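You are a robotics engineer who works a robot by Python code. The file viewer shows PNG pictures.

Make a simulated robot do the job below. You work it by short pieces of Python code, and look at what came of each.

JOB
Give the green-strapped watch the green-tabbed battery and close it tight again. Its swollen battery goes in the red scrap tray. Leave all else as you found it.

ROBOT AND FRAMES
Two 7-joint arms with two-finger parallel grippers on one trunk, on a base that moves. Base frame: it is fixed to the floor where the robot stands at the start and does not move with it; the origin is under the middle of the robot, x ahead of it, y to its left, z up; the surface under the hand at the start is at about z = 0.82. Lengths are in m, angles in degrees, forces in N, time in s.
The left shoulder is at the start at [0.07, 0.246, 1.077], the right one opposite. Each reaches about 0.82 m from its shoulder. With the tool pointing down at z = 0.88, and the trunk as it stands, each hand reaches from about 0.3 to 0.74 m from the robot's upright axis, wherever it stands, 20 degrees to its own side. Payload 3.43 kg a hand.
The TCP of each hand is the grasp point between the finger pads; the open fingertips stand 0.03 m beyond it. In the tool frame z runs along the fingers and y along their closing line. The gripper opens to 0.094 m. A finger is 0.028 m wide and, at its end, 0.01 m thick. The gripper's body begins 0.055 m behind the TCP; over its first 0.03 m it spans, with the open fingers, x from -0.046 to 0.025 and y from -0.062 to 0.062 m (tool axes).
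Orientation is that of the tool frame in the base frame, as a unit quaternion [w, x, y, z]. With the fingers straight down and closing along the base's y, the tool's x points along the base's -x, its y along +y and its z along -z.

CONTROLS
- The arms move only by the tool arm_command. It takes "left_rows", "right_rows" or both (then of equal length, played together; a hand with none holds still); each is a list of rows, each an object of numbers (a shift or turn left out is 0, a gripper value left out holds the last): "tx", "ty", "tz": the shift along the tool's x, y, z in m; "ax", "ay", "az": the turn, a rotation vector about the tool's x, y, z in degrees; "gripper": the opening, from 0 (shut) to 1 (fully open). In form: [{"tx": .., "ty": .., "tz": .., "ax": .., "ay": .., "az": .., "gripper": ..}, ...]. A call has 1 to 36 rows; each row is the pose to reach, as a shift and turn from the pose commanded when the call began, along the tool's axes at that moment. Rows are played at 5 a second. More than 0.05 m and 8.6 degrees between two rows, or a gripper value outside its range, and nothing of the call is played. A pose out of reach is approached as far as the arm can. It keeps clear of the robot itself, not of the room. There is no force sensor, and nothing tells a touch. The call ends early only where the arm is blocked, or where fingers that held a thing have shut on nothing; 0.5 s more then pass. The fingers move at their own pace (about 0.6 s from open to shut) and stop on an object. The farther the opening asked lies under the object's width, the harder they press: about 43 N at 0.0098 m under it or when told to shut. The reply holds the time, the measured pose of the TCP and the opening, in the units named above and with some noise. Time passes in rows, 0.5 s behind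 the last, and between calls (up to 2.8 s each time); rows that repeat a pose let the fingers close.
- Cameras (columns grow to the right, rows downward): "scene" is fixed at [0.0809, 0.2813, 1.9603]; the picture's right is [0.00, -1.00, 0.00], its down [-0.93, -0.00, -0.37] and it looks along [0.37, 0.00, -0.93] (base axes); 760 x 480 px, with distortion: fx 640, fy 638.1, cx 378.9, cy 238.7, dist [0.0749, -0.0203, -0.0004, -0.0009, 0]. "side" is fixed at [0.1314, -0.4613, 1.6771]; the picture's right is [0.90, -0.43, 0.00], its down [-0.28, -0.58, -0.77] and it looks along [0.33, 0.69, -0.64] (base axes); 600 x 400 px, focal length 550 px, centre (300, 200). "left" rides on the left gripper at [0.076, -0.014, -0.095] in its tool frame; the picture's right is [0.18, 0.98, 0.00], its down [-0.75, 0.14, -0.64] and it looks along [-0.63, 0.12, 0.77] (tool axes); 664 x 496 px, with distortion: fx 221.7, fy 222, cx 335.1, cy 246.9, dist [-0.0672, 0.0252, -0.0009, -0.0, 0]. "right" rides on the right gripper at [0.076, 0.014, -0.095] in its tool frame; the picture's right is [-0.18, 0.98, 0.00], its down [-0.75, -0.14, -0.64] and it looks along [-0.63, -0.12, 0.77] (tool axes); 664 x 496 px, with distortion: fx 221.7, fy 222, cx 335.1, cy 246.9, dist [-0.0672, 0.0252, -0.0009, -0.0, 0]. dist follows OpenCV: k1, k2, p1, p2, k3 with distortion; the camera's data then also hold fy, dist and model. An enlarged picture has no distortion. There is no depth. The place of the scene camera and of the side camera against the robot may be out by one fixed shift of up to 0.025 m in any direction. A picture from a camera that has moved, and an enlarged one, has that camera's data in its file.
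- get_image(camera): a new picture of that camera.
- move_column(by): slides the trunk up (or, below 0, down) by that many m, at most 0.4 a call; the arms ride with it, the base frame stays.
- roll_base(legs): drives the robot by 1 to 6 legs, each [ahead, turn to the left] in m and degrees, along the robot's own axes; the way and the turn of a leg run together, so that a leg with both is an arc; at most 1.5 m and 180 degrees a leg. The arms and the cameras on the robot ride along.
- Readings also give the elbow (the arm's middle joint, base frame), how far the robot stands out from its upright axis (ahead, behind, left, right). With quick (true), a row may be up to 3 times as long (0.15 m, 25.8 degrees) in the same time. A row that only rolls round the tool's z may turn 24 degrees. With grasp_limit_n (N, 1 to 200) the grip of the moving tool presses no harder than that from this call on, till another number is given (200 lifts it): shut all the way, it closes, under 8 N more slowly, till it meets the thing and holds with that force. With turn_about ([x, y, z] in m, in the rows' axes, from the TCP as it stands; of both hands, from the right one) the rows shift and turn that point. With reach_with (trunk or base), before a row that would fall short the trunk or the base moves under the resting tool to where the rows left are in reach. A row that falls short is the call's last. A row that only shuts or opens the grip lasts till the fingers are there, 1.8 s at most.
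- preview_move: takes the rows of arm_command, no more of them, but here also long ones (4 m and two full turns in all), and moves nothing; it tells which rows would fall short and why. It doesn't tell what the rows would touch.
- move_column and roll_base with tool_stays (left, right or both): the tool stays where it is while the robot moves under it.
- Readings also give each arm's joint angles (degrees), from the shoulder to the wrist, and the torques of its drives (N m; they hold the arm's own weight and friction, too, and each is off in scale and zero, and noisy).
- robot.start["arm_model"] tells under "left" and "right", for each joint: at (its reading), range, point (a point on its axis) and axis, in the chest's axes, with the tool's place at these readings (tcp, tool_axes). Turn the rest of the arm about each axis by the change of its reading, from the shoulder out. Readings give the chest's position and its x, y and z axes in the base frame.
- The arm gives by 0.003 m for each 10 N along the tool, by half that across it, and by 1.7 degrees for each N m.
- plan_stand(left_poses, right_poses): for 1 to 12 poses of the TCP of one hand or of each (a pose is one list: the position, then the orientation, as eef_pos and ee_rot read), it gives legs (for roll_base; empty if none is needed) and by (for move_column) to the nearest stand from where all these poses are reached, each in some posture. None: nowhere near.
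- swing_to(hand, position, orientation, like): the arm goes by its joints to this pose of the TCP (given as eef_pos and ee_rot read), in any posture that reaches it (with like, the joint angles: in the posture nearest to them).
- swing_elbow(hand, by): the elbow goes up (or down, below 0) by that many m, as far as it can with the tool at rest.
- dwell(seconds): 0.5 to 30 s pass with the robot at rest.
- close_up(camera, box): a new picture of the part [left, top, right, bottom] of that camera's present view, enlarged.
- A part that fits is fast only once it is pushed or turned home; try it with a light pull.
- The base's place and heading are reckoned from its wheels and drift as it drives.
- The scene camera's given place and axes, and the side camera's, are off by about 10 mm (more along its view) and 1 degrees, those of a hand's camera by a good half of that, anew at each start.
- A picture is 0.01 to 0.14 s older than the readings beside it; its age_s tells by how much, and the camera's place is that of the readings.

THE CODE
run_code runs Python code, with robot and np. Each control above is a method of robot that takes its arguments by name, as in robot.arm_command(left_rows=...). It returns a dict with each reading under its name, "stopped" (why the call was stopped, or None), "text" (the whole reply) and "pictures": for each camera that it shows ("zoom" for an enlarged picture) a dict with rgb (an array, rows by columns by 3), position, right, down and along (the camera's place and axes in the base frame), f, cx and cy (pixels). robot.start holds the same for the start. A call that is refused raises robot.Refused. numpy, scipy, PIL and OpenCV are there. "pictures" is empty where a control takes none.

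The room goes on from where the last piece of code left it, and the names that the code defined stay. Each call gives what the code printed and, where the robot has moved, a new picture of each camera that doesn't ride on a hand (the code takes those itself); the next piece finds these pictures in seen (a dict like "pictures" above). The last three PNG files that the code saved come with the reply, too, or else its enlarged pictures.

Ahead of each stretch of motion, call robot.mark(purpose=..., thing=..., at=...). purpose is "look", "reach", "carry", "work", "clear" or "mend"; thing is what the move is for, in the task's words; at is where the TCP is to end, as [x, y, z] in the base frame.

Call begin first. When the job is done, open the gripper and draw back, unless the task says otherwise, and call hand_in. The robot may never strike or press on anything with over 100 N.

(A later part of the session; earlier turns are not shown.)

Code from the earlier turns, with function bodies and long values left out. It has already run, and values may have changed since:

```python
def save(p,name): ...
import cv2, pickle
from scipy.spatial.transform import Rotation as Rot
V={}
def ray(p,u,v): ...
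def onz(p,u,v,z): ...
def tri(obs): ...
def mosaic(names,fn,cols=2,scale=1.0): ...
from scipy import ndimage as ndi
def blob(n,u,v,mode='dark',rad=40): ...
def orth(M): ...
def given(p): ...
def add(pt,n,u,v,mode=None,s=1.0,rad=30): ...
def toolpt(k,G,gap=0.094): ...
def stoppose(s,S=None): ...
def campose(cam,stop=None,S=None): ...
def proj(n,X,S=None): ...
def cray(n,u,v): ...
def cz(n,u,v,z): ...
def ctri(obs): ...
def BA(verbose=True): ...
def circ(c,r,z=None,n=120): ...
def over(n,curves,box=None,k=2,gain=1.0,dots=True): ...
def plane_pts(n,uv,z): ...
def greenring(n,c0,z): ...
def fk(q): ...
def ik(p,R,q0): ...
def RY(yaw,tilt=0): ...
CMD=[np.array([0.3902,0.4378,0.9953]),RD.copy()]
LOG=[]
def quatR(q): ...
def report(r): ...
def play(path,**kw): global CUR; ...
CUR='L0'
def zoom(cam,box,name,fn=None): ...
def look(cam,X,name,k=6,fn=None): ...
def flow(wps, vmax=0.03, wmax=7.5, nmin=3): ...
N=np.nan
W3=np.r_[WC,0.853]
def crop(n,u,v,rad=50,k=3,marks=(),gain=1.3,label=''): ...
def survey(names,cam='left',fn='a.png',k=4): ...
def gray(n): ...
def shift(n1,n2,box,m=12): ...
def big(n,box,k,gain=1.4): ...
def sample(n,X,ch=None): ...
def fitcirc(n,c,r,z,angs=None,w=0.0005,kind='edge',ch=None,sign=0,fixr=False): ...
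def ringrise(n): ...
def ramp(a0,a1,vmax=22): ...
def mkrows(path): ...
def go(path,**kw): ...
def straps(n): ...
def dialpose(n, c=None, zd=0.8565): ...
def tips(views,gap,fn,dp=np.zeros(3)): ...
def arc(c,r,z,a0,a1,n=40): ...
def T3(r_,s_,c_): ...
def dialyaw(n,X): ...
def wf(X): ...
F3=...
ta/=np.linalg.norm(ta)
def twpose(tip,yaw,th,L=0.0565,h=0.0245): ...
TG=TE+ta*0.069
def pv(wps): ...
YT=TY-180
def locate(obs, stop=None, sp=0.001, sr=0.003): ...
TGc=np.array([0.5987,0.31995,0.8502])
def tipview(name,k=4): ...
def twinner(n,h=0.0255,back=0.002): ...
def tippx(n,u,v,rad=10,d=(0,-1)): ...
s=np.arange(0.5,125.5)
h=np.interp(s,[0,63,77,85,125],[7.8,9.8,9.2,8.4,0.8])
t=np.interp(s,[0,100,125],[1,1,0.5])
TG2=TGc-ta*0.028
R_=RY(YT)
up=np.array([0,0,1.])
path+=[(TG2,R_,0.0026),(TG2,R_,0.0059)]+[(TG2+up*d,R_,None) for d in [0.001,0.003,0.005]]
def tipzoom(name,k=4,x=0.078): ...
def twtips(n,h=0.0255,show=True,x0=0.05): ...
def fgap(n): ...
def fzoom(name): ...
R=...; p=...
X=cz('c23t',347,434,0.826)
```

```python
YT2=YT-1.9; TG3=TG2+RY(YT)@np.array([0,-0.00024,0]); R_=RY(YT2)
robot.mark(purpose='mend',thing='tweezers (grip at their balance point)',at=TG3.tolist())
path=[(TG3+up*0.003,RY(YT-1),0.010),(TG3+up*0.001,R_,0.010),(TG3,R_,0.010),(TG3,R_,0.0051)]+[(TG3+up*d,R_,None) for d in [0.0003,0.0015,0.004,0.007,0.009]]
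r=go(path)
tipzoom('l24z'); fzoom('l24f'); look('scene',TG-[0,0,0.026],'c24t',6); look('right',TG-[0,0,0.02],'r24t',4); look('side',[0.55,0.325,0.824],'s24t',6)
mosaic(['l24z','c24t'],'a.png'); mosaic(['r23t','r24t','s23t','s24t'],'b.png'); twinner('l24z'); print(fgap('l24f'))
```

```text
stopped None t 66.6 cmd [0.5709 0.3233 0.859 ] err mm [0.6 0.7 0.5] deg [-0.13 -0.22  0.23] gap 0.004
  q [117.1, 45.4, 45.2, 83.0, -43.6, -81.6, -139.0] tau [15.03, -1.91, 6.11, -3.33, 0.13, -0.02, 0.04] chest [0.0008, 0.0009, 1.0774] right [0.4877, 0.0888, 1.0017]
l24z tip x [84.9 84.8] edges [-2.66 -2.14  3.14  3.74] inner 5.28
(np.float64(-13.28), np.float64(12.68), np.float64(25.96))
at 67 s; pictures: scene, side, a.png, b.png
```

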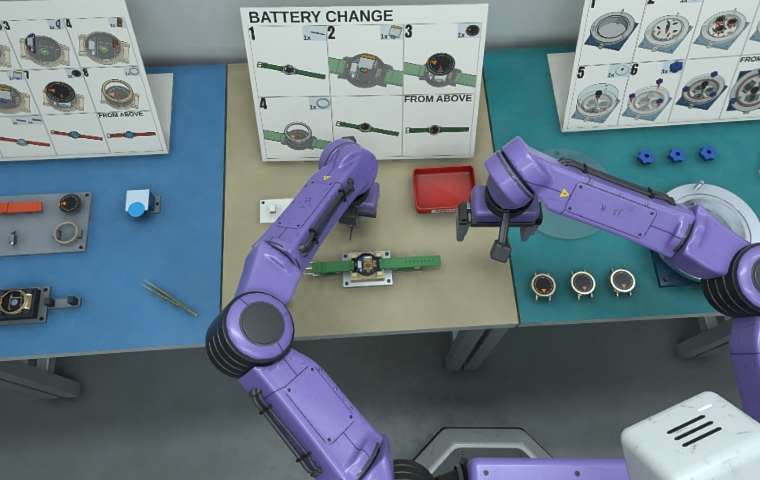

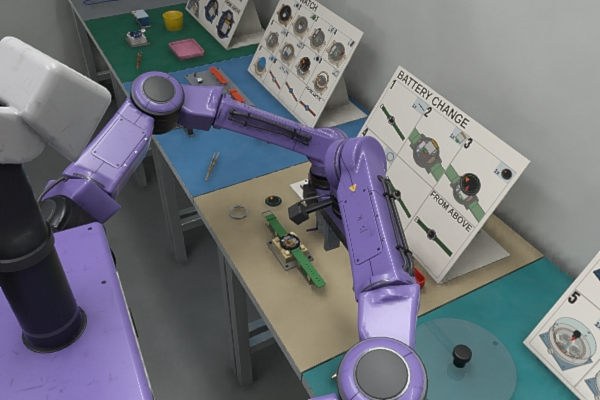

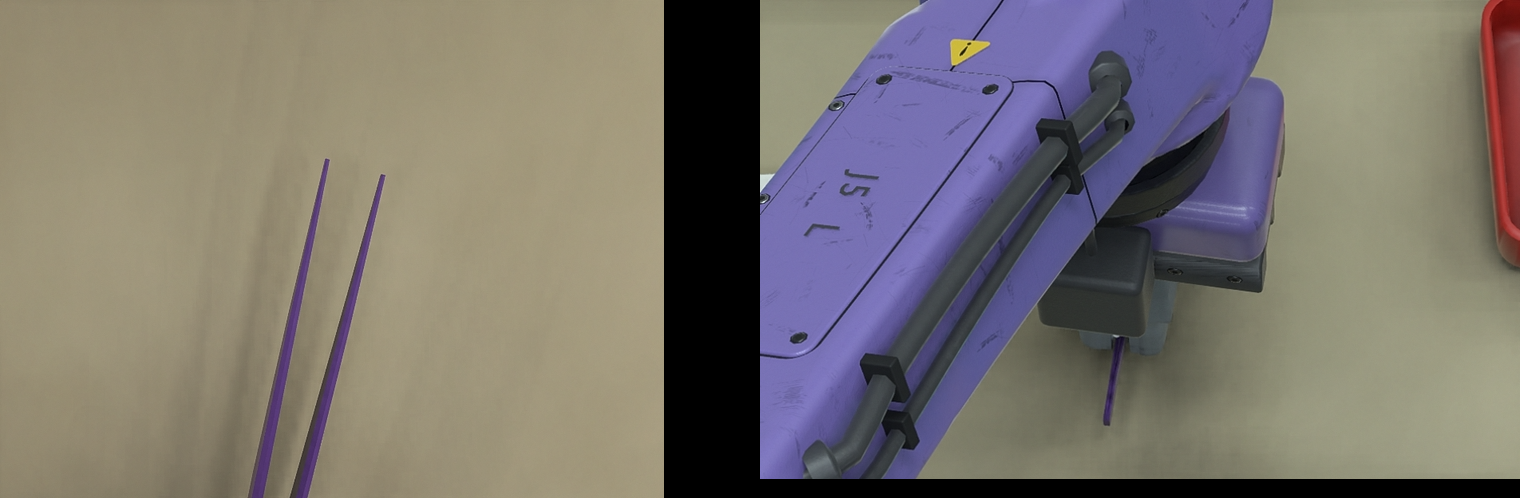

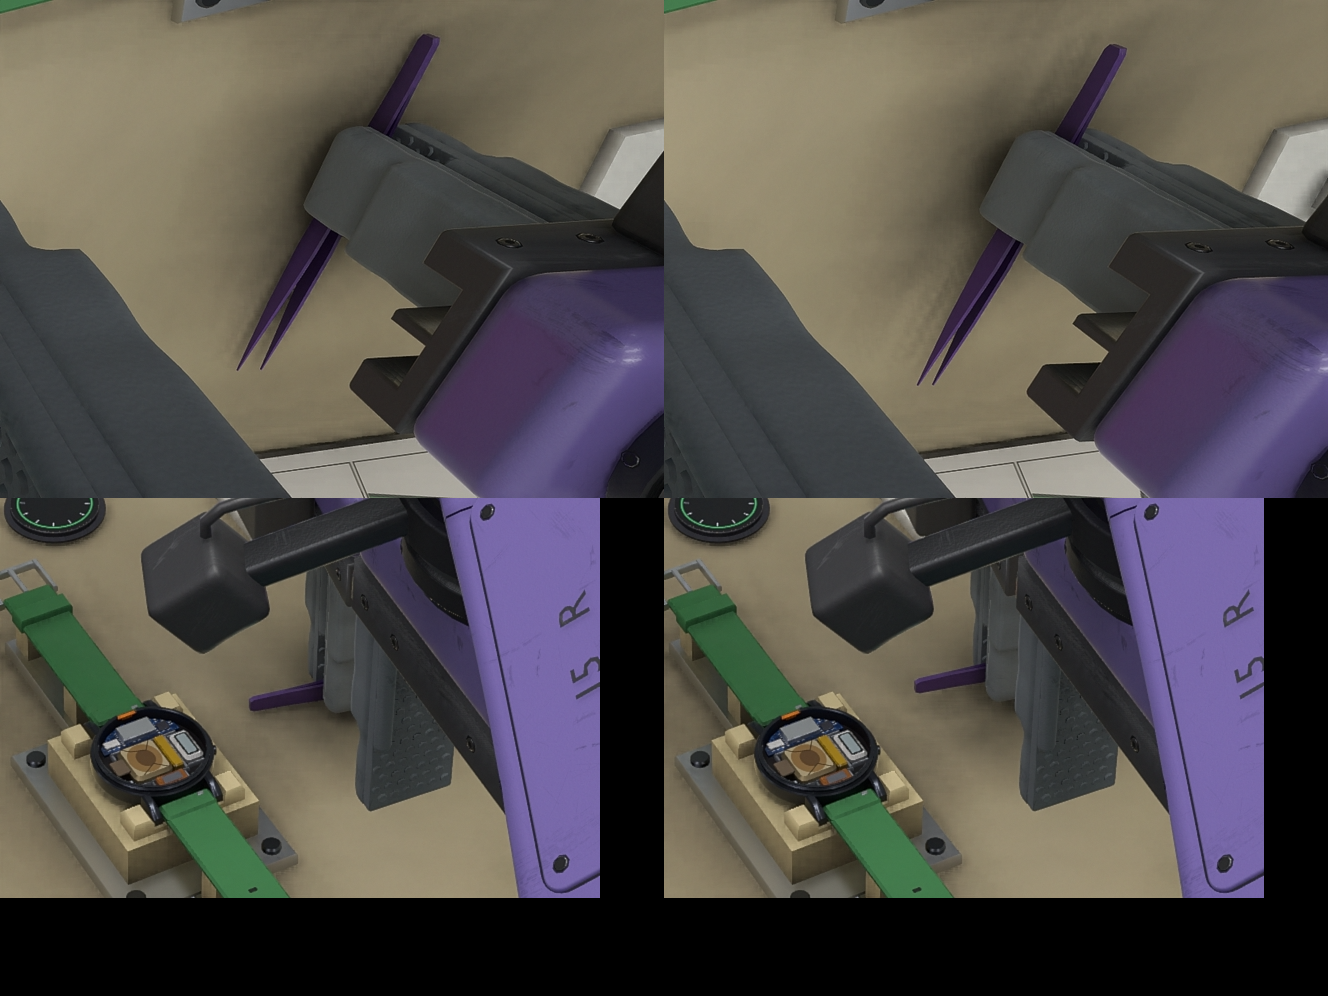

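```python
r=go([(TG3+up*0.006,R_,0.0),(TG3+up*0.003,R_,0.0)],grasp_limit_n=8)
tipzoom('l25z'); fzoom('l25f'); look('right',TG-[0,0,0.02],'r25t',4); look('side',[0.55,0.325,0.824],'s25t',6)
mosaic(['l25z','l25f','r25t','s25t'],'a.png'); print(fgap('l25f'))
```

```text
stopped None t 67.6 cmd [0.5709 0.3233 0.853 ] err mm [-0.  1.  0.] deg [-0.12 -0.11  0.23] gap 0.0016
  q [116.3, 45.2, 45.0, 82.7, -44.0, -80.8, -139.4] tau [15.03, -2.36, 6.08, -3.06, 0.06, 0.0, 0.08] chest [0.0008, 0.0009, 1.0774] right [0.4878, 0.0888, 1.0016]
(np.float64(-11.92), np.float64(11.28), np.float64(23.2))
at 68 s; pictures: scene, side, a.png
```

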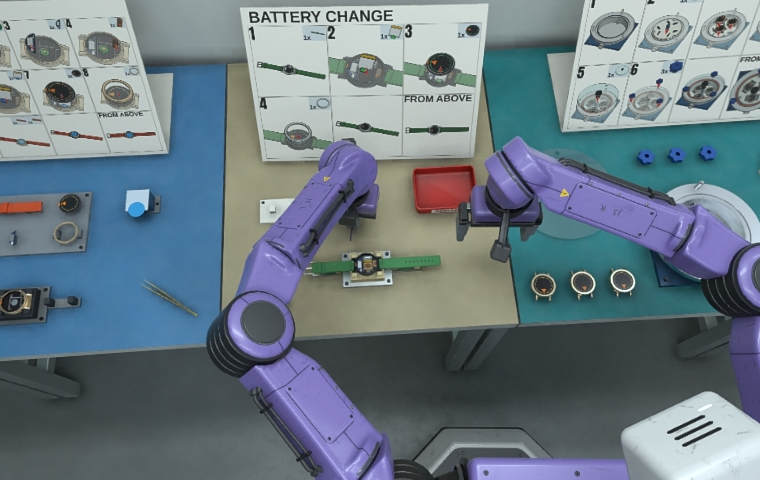

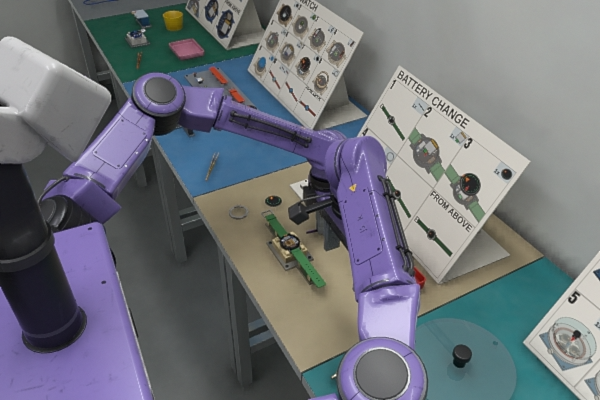

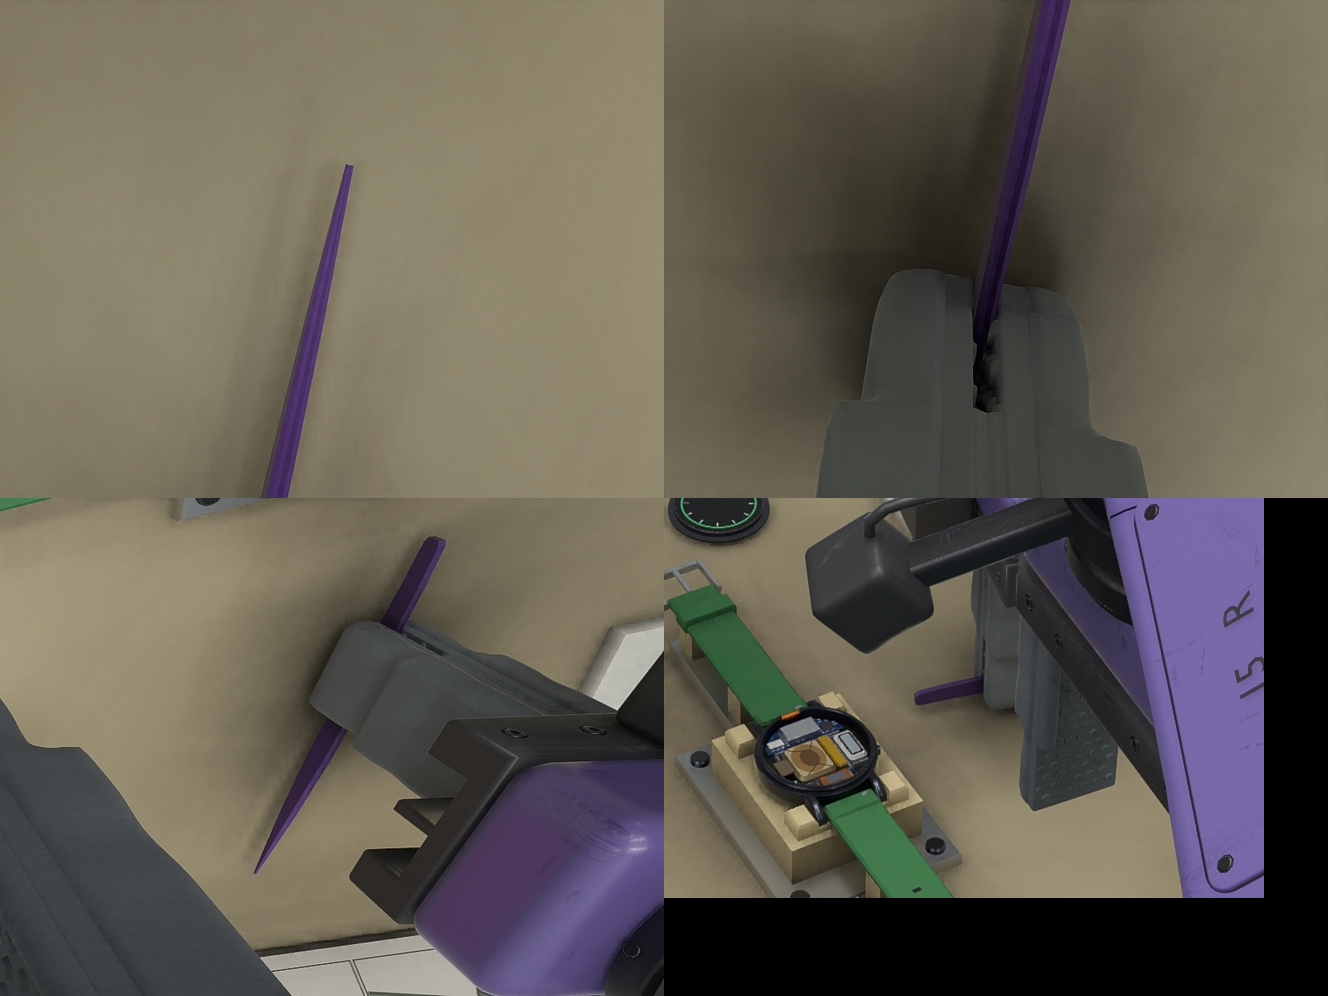

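```python
r=go([(TG3+up*0.003,R_,0.0061)])
tipzoom('l26z'); fzoom('l26f'); look('right',TG-[0,0,0.02],'r26t',4); look('side',[0.55,0.325,0.824],'s26t',6)
mosaic(['l26z','l26f','r26t','s26t'],'a.png'); print(fgap('l26f')); twinner('l26z'); print('tail',shift('s25t','s26t',(240,180,290,215)),shift('r25t','r26t',(410,30,455,75)))
```

```text
stopped None t 68.9 cmd [0.5709 0.3233 0.853 ] err mm [-0.2  0.6 -0.3] deg [-0.24 -0.1   0.23] gap 0.0055
  q [116.3, 45.2, 45.0, 82.8, -44.0, -80.7, -139.4] tau [14.21, -2.09, 5.93, -3.24, 0.03, 0.07, 0.05] chest [0.0008, 0.0009, 1.0774] right [0.4877, 0.0888, 1.0017]
(np.float64(-15.3), np.float64(13.18), np.float64(28.48))
l26z tip x [85. 85.] edges [-4.3  -3.76  4.2   4.8 ] inner 7.96
tail (array([0. , 6.4]), 0.98) (array([-7. , -2.2]), 0.98)
at 69 s; pictures: scene, side, a.png
```

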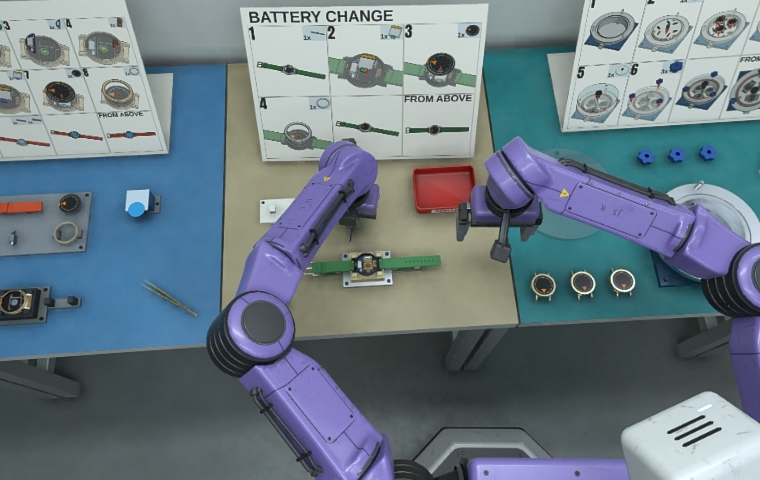

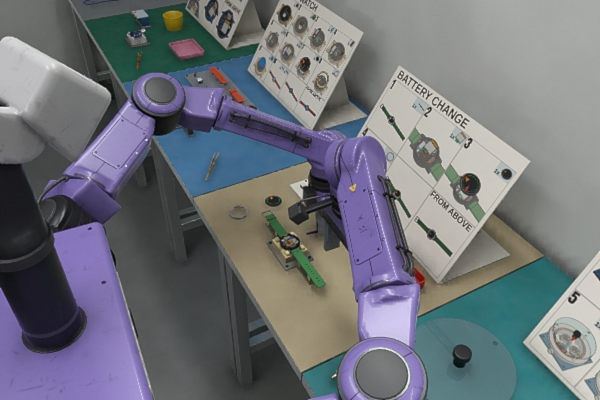

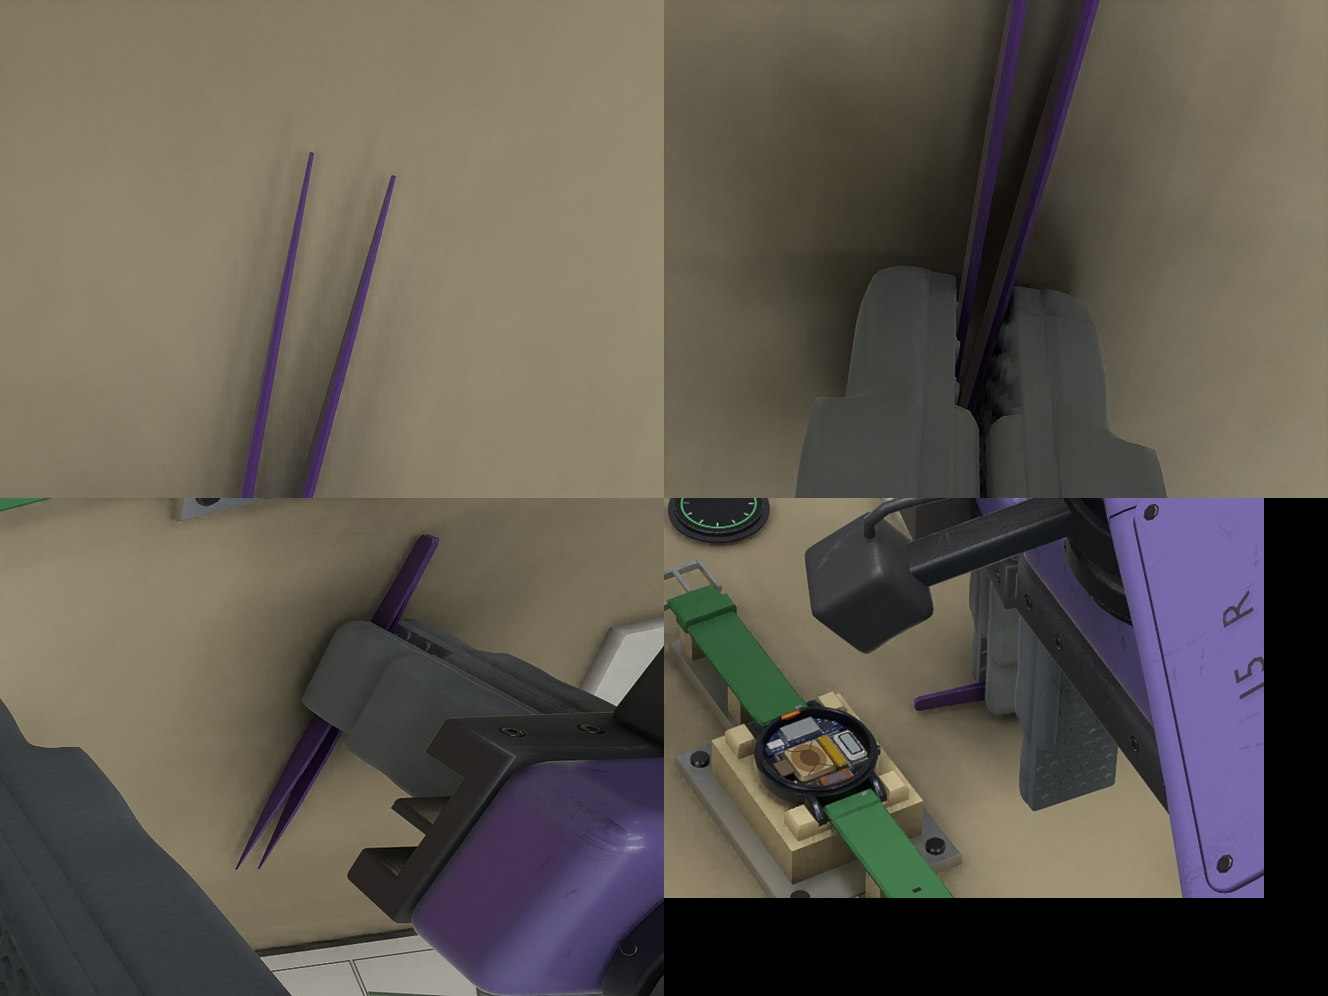

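```python
fx=R_[:,0]; TG4=TG3+fx*0.002+up*0.0001
path=[(TG3+up*0.0016+fx*0.001,R_,None),(TG4,R_,None),(TG4,R_,None)]+[(TG4+up*d,R_,None) for d in [0.001,0.003,0.0055,0.007]]
robot.mark(purpose='mend',thing='tweezers (seat them in the fingers and lift)',at=(TG4+up*0.007).tolist())
r=go(path)
tipzoom('l27z'); fzoom('l27f'); look('right',TG-[0,0,0.02],'r27t',4); look('side',[0.55,0.325,0.824],'s27t',6); look('scene',TG-[0,0,0.026],'c27t',6)
mosaic(['l27z','l27f','r27t','s27t'],'a.png'); print(fgap('l27f')); twinner('l27z'); print('tail',shift('s26t','s27t',(240,185,290,220),20),'finger',shift('s26t','s27t',(315,190,350,225),20))
```

```text
stopped None t 70.8 cmd [0.5729 0.3231 0.8571] err mm [-0.3  0.5  1.1] deg [-0.24 -0.1   0.23] gap 0.0055
  q [115.8, 45.5, 46.5, 82.4, -44.1, -82.1, -138.8] tau [15.03, -1.61, 5.97, -2.6, 0.14, -0.05, 0.1] chest [0.0008, 0.0008, 1.0776] right [0.4877, 0.0888, 1.0016]
(np.float64(-16.34), np.float64(13.22), np.float64(29.56))
l27z tip x [84.1 84.2] edges [-5.18 -4.66  3.22  3.84] inner 7.88
tail (array([  3.8, -12. ]), 0.96) finger (array([ 5.2, -8.6]), 0.86)
at 71 s; pictures: scene, side, a.png
```

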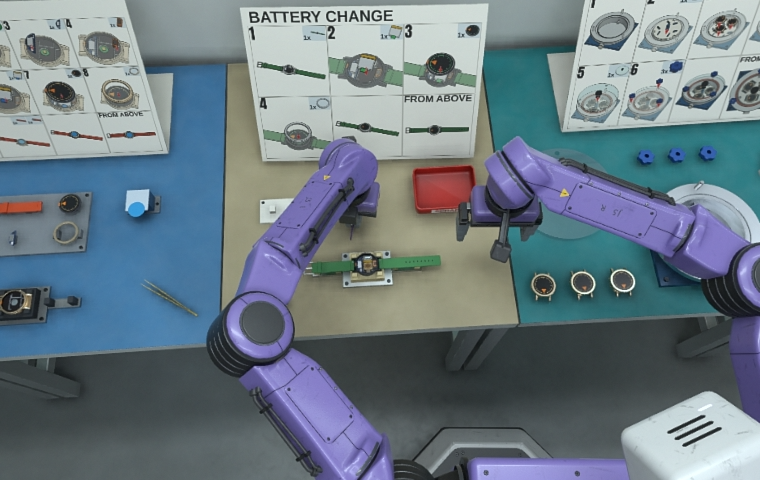

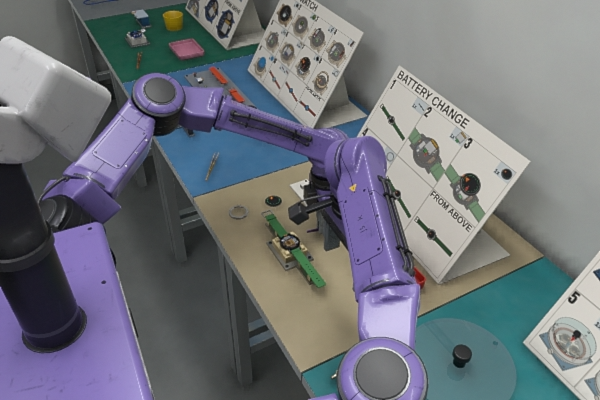

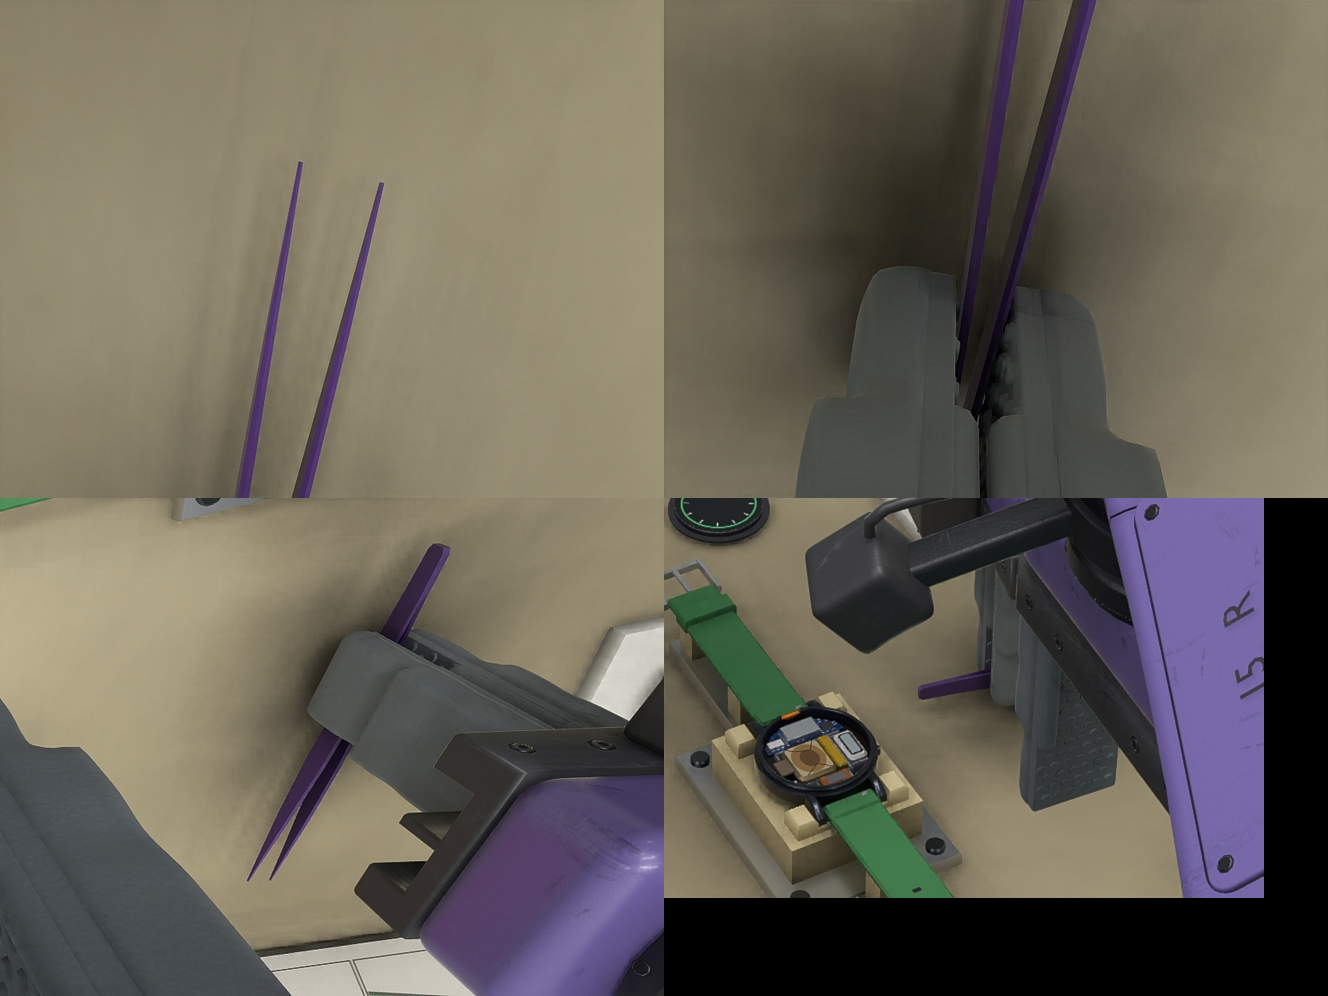

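```python
TT=[]
for l,rr,a,b in [('l27z','r27t',(301,162),(271,381)),('l27z','r27t',(381,183),(248,382))]:
    X,e=ctri([tippx(l,*a),tippx(rr,*b,d=(-.4,.9))]); p,R=stoppose(V[l]['stop']); TT.append(R.T@(X-p)); print(X,e,(TT[-1]*1000).round(1))
TM=(TT[0]+TT[1])/2
RW=Rot.from_euler('z',4.3,degrees=True).as_matrix()
TAB=np.mean([T3(*F3[k])[0] for k in ['tabNL','tabNR','tabFR','tabFL']],0); print('tab centre',TAB)
def tipflow(wps,**kw):
    return [(p-R@TM,R,g) for p,R,g in flow(wps,**kw)]
YB=4.3-180; TH=55
tip0=CMD[0]+CMD[1]@TM
goal=TAB+RW@np.array([0.0012,0,0])+[0,0,-0.0019]
for TH in [52,55,58,61]:
    ax=RY(YB,-TH)[:,0]; hov=goal-ax*0.008
    path=tipflow([[*tip0,YT2,0,N],[0.60,0.308,0.866,YT2+3,-10,N],[0.49,0.297,0.880,YB-1,-46,N],[*(hov+[0.002,0,0.008]),YB,-TH,N],[*hov,YB,-TH,N],[*goal,YB,-TH,N]],vmax=0.016,wmax=4.5)
    print(TH,len(path),robot.preview_move(left_rows=mkrows(path))['text'])
    q=r['left_joint angles']
    for p,R,g in path: q=ik(p,R,q)
    print(q.round(0))
```

```text
[0.6568 0.3157 0.831 ] [0.1 0.1] [84.  -5.  26.1]
[0.6556 0.3073 0.8311] [0.09 0.09] [84.2  3.5 26. ]
tab centre [0.463  0.2939 0.8515]
52 27 every row is in reach
[ 125.   31.   27.   80.   25. -138. -105.]
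55 26 every row is in reach
[ 123.   28.   25.   77.   32. -144. -103.]
58 27 every row is in reach
[ 122.   25.   23.   73.   40. -150. -101.]
61 28 every row is in reach
[ 120.   21.   19.   69.   50. -158.  -98.]
at 71 s; pictures: scene, side
```

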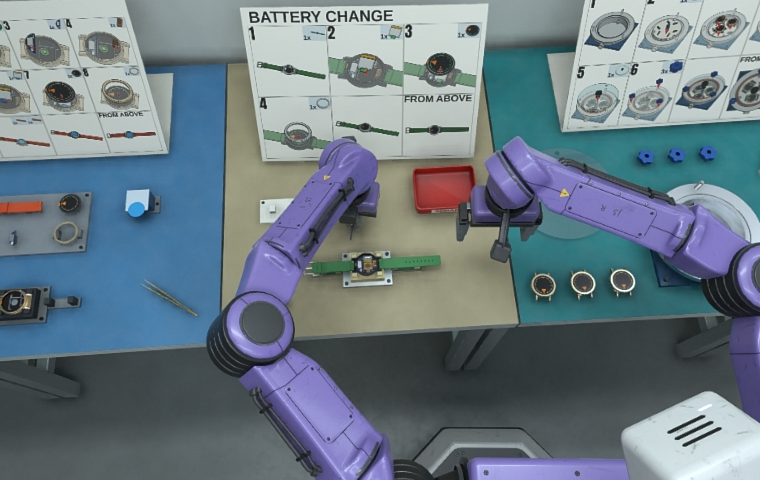

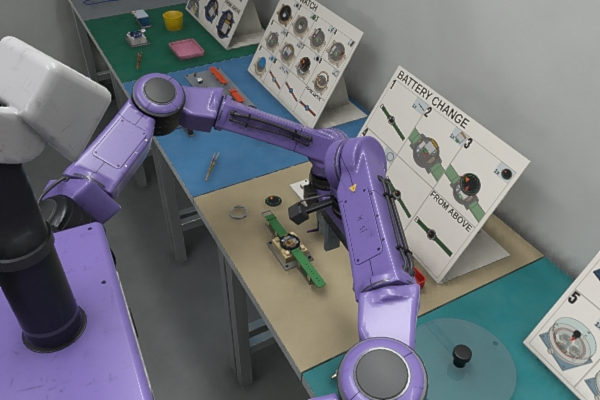

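```python
TH=53; ax=RY(YB,-TH)[:,0]; hov=goal-ax*0.009
path=tipflow([[*tip0,YT2,0,N],[0.64,0.311,0.852,YT2+1,-5,N],[0.57,0.305,0.874,YT2+6,-22,N],[0.485,0.296,0.874,YB-1,-47,N],[*(hov+[0.002,0,0.007]),YB,-TH,N],[*hov,YB,-TH,N]],vmax=0.016,wmax=4.5)
cl=[]
for p,R,g in path:
    P=p+np.c_[np.linspace(-0.042,0.084,30),np.zeros(30),np.interp(np.linspace(0,125,30),[0,85,125],[0.031,0.031,0.0265])]@R.T; m=P[:,0]<0.515
    if m.any(): cl.append(P[m,2].min()-0.8524)
print(len(path),np.round(np.array(cl)*1000)); assert min(cl)>0.003
robot.mark(purpose='reach',thing='tab of the swollen battery, with the tweezers',at=path[-1][0].tolist())
r=go(path)
look('left',TAB+[0,0,0.003],'l28',5); look('right',TAB+[0,0,0.003],'r28',6); look('side',W3,'s28',6); look('scene',W3,'c28',6); look('left',TAB+[0,0,0.003],'l28w',2)
big('l28',None,2,1.4).save('a.png'); big('r28',(150,80,520,400),3,1.4).save('b.png'); mosaic(['s28','c28','l28w'],'c.png')
```

```text
22 [15. 26. 33. 39. 39. 38. 34. 28. 21. 21. 21. 18. 14. 10.  7.  5.  4.]
stopped None t 75.4 cmd [0.4291 0.2906 0.9396] err mm [ 1.5 -0.4  0.3] deg [ 0.05 -0.12 -0.1 ] gap 0.0055
  q [126.3, 30.3, 25.6, 80.9, 27.5, -139.5, -104.9] tau [14.26, -1.81, 3.9, -4.45, 0.27, -0.09, 0.07] chest [0.0009, 0.0009, 1.0776] right [0.4878, 0.0888, 1.0016]
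at 75 s; pictures: scene, side, a.png, b.png, c.png
```

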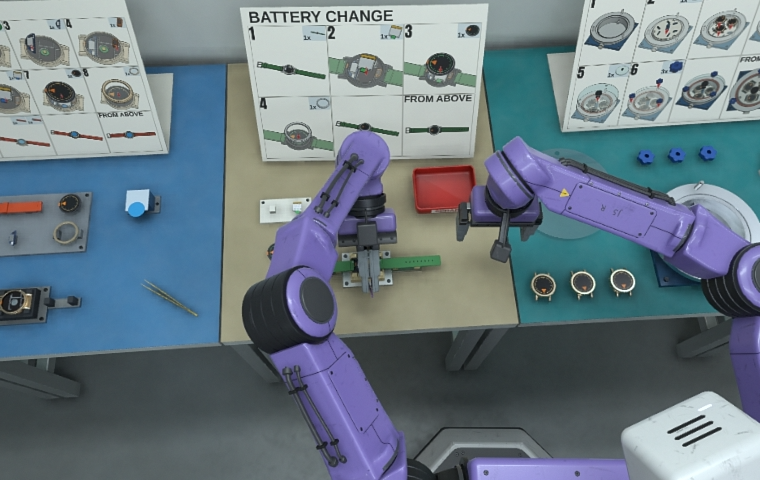

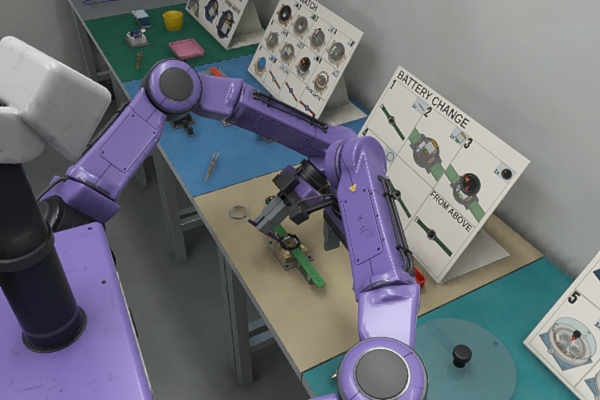

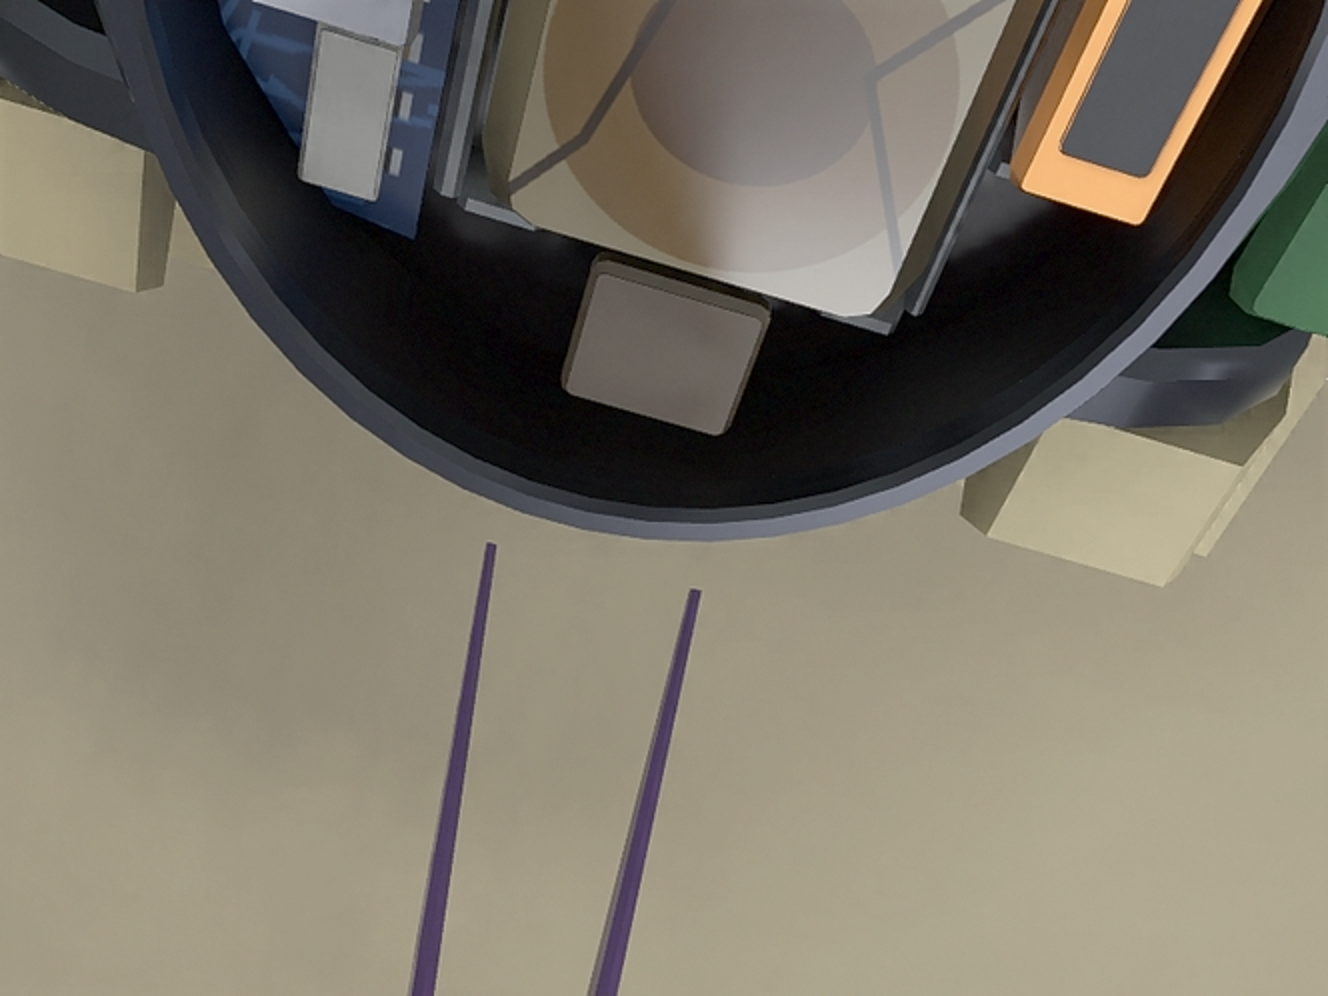

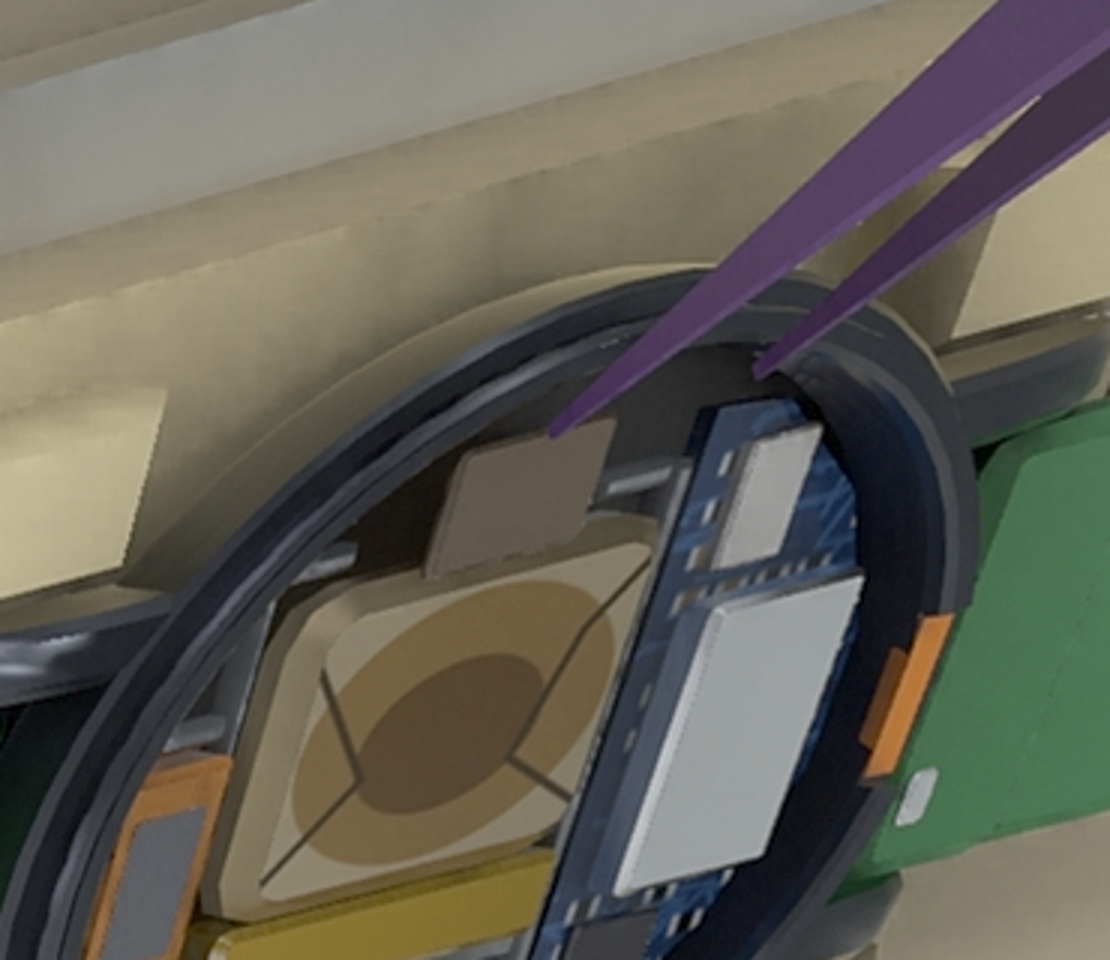

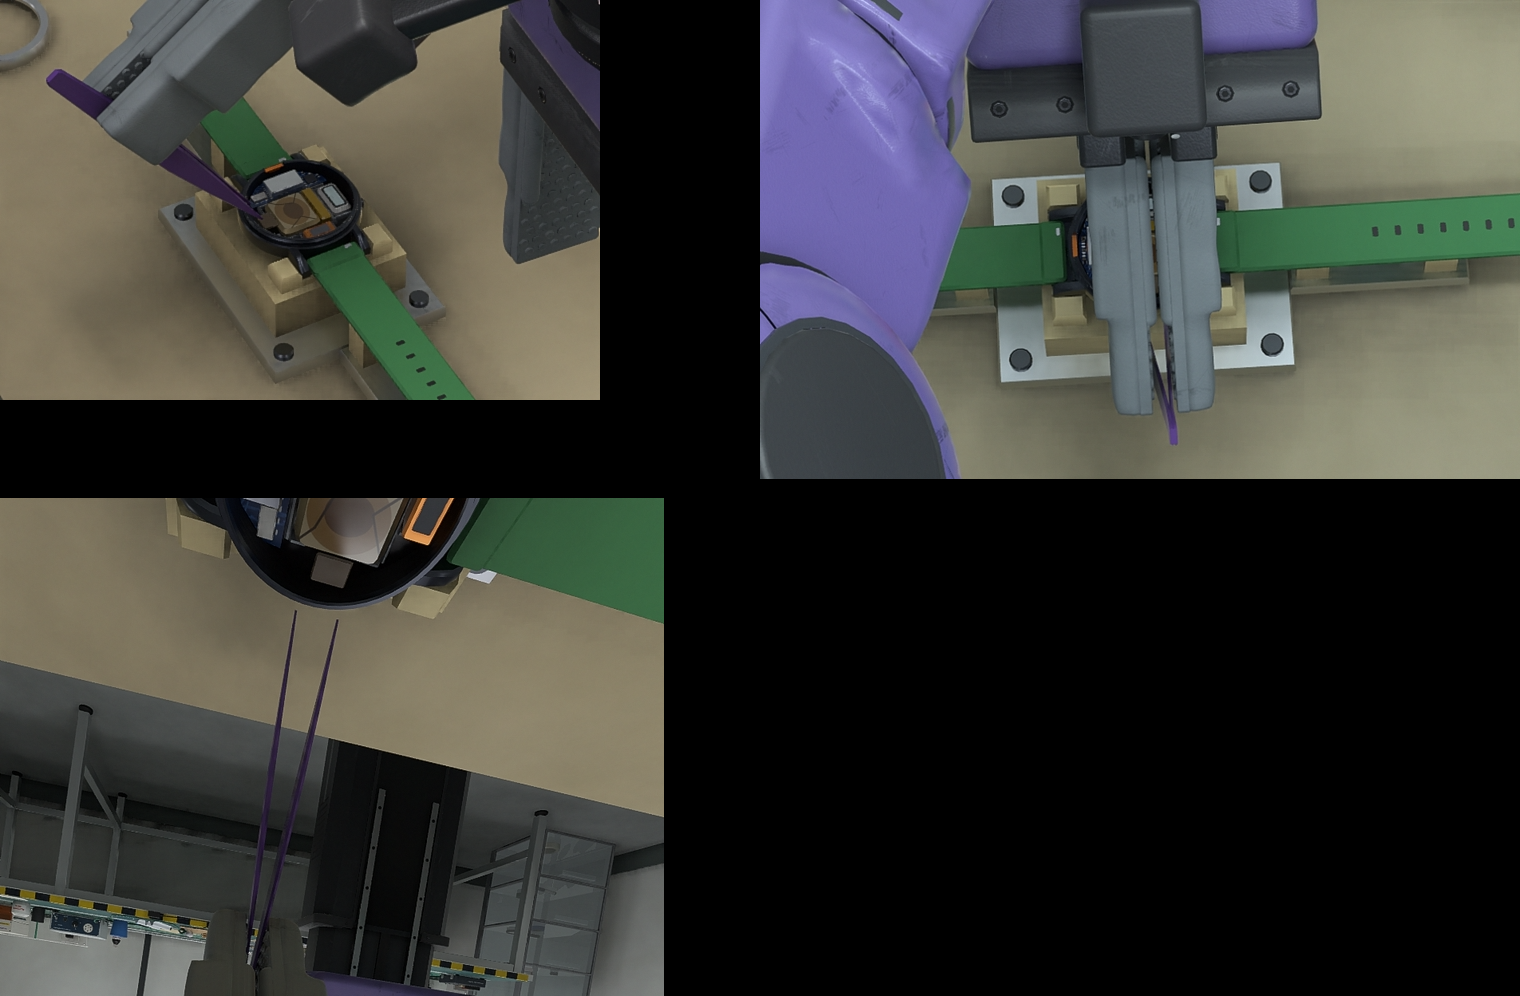

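```python
h2=lambda u,v:((u+.5)/2-.5,(v+.5)/2-.5)
r3=lambda u,v:((u+.5)/3+149.5,(v+.5)/3+79.5)
FW={k:T3(*F3[k])[0] for k in F3}
TC={k:TAB+RW@np.array([sx*0.0025,sy*0.0035,0]) for k,sx,sy in [('NL',-1,1),('NR',-1,-1),('FR',1,-1),('FL',1,1)]}
ob=[('l28',*h2(564,393),TC['NL']),('l28',*h2(722,437),TC['NR']),('l28',*h2(767,316),TC['FR']),('l28',*h2(598,272),TC['FL']),('l28',*h2(350,112),FW['conn']),('l28',*h2(512,190),FW['crNL']),('l28',*h2(899,270),FW['crNR'])]
x=locate(ob)
print('right cam check',[(proj('r28',TC[k])-r3(*uv)).round(1) for k,uv in [('NL',(617,418)),('NR',(463,452)),('FR',(428,575))]])
for a,b in [((491,544),(756,376)),((696,590),(551,434))]:
    X,e=ctri([('l28',*h2(*a)),('r28',*r3(*b))]); p,R=stoppose(CUR); print(X,e,'tool',(R.T@(X-p)*1000).round(2),'rel tab',(RW.T@(X-TAB)*1000).round(2))
print([(RW.T@(cz('l28',*h2(*uv),TAB[2])-TAB)*1000).round(2) for uv in [(564,393),(722,437),(767,316),(598,272)]])
tips(['s28','c28'],0.00565,'a.png')
big('l28',(260,110,410,240),7,1.8).save('b.png')
```

```text
L28 true-cmd mm [ 1.13 -0.18  0.81] deg [ 0.02 -0.14  0.02] res [-1.2 -1.8  2.9 -0.7  2.   1.3 -1.6 -1.8 -1.   4.   0.4 -0.6  0.1  1.6]
right cam check [array([ 0.8, -1.3]), array([-0.7,  2.4]), array([-1. ,  1.3])]
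[0.4588 0.2988 0.8569] [0.07 0.07] tool [84.16 -6.18 27.21] rel tab [-3.82  5.21  5.41]
[0.4596 0.2902 0.8567] [0.03 0.03] tool [84.39  2.47 27.31] rel tab [-3.76 -3.43  5.16]
[array([-2.62,  3.37,  0.  ]), array([-2.63, -3.3 ,  0.  ]), array([ 2.55, -3.32,  0.  ]), array([2.4 , 3.34, 0.  ])]
at 75 s; pictures: a.png, b.png
```

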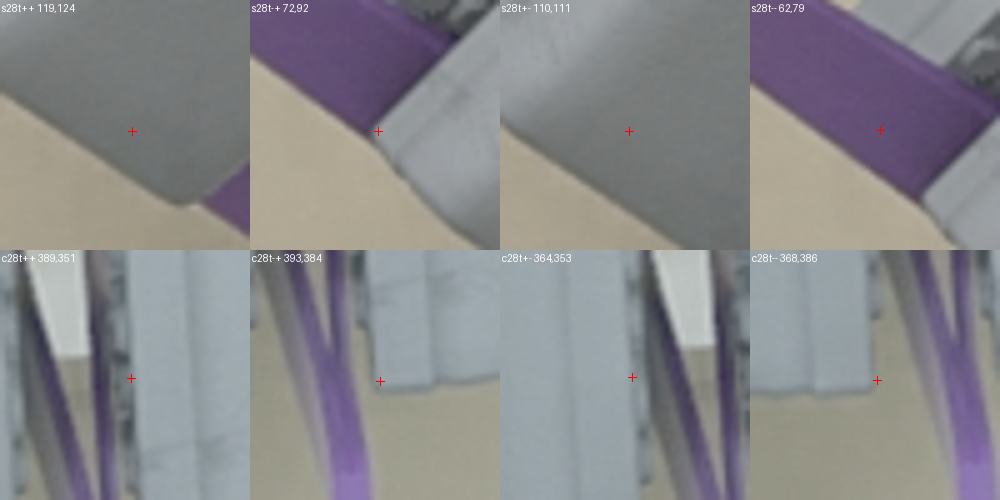

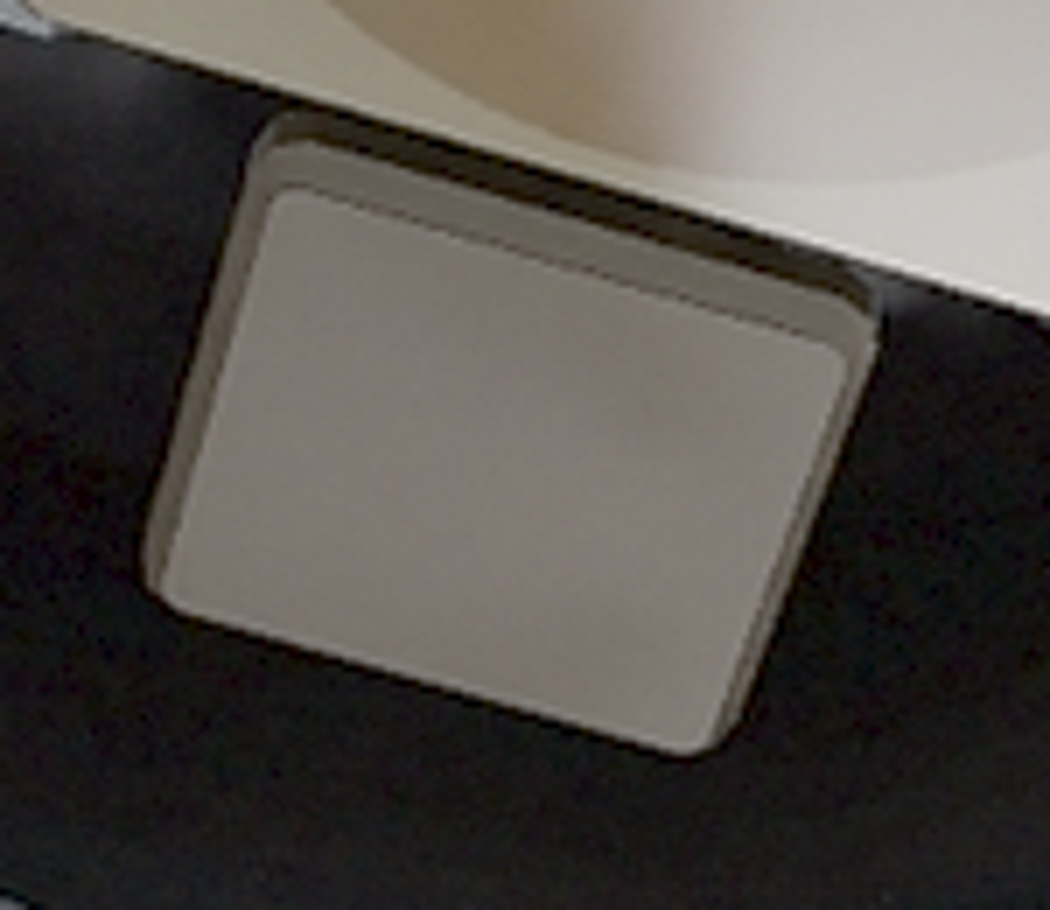

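```python
def remap(nsrc,ndst,z):
    # picture nsrc as it would look in view ndst, for the plane at height z
    H,W=V[ndst]['rgb'].shape[:2]; uu,vv=np.meshgrid(np.arange(W),np.arange(H)); P=plane_pts(ndst,np.c_[uu.ravel(),vv.ravel()],z); q=proj(nsrc,P).reshape(H,W,2).astype(np.float32)
    return cv2.remap(gray(nsrc),q[...,0],q[...,1],cv2.INTER_LINEAR)
def track(nsrc,ndst,Xs,rad=16,m=30,minv=0.8):
    ob=[]
    for X in Xs:
        w=remap(nsrc,ndst,X[2]); u,v=proj(ndst,X); iu,iv=int(round(u)),int(round(v)); g=np.pad(gray(ndst),100,mode='edge'); w=np.pad(w,100,mode='edge'); iu+=100;iv+=100
        if min(iu,iv)<100 or iu>g.shape[1]-100 or iv>g.shape[0]-100: continue
        a=cv2.resize(w[iv-rad:iv+rad,iu-rad:iu+rad],None,fx=4,fy=4,interpolation=cv2.INTER_CUBIC); b=cv2.resize(g[iv-rad-m:iv+rad+m,iu-rad-m:iu+rad+m],None,fx=4,fy=4,interpolation=cv2.INTER_CUBIC)
        _,val,_,l=cv2.minMaxLoc(cv2.matchTemplate(b,a,cv2.TM_CCOEFF_NORMED))
        if val>minv: ob.append((ndst,u+l[0]/4-m,v+l[1]/4-m,X))
    return ob
REF=[cz('l28',*h2(*uv),z) for uv,z in [((564,393),0.8515),((722,437),0.8515),((767,316),0.8515),((598,272),0.8515),((378,198),0.8498),((300,178),0.8498),((583,140),0.8517),((872,78),0.8517),((1143,222),0.8511),((1060,150),0.8511)]]
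def purpletips(n,pred,d,rad=26):
    im=V[n]['rgb'].astype(float); g=np.minimum(im[...,0],im[...,2])-im[...,1]; g=ndi.gaussian_filter(g,0.6); m=g>9
    lab,k=ndi.label(m); out=[]
    for l in 1+np.argsort(-ndi.sum(m,lab,range(1,k+1)))[:2]:
        yy,xx=np.nonzero(lab==l); kk=xx*d[0]+yy*d[1]; s=kk>kk.max()-1.5; out.append((xx[s].mean(),yy[s].mean()))
    return sorted(out)
def step(dw,n=3,**kw):
    p0=CMD[0].copy(); d=RW@np.array(dw)/1000; es=(1-np.cos(np.pi*np.arange(1,n+1)/n))/2
    return go([(p0+d*e,CMD[1],None) for e in es],**kw)
def tabview():
    i=CUR[1:]; look('left',TAB+[0,0,0.000],'l'+i,5); look('right',TAB+[0,0,0.003],'r'+i,6)
    locate(track('l28','l'+i,REF))
    big('l'+i,(180,100,500,400),3,1.5).save('a.png'); big('r'+i,(220,140,460,340),4,1.5).save('b.png')
    print(purpletips('l'+i,None,(0.2,-1)),purpletips('r'+i,None,(-.7,.7)))
def tipsat(l,r_):
    i=CUR[1:]; p,R=stoppose(CUR)
    for a,b in zip(l,r_):
        X,e=ctri([('l'+i,(a[0]+.5)/3+179.5,(a[1]+.5)/3+99.5),('r'+i,(b[0]+.5)/4+219.5,(b[1]+.5)/4+139.5)]); print(e,'tool',(R.T@(X-p)*1000).round(2),'rel tab',(RW.T@(X-TAB)*1000).round(2))
r=step([3.1,-0.9,-4.3],4); tabview()
```

```text
stopped None t 76.4 cmd [0.4323 0.29   0.9353] err mm [1.4 1.6 1.2] deg [ 0.06 -0.23 -0.1 ] gap 0.0055
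  q [125.3, 30.0, 25.9, 80.0, 27.2, -139.3, -105.3] tau [14.15, -1.84, 3.86, -4.61, 0.28, -0.13, 0.0] chest [0.0008, 0.0009, 1.0776] right [0.4878, 0.0888, 1.0017]
L29 true-cmd mm [0.87 0.   0.85] deg [-0.   -0.1  -0.01] res [-3.6 -1.   2.1  0.5  0.2 -0.1  0.1 -0.  -0.1 -0.   0.1 -0.1 -0.2  0.3 -0.1  0.5  0.2 -0.1  0.1 -0.2]
[(np.float64(269.0), np.float64(264.5)), (np.float64(372.14285714285717), np.float64(282.2857142857143))] [(np.float64(300.4), np.float64(247.2)), (np.float64(609.6666666666666), np.float64(38.333333333333336))]
at 76 s; pictures: scene, side, a.png, b.png
```

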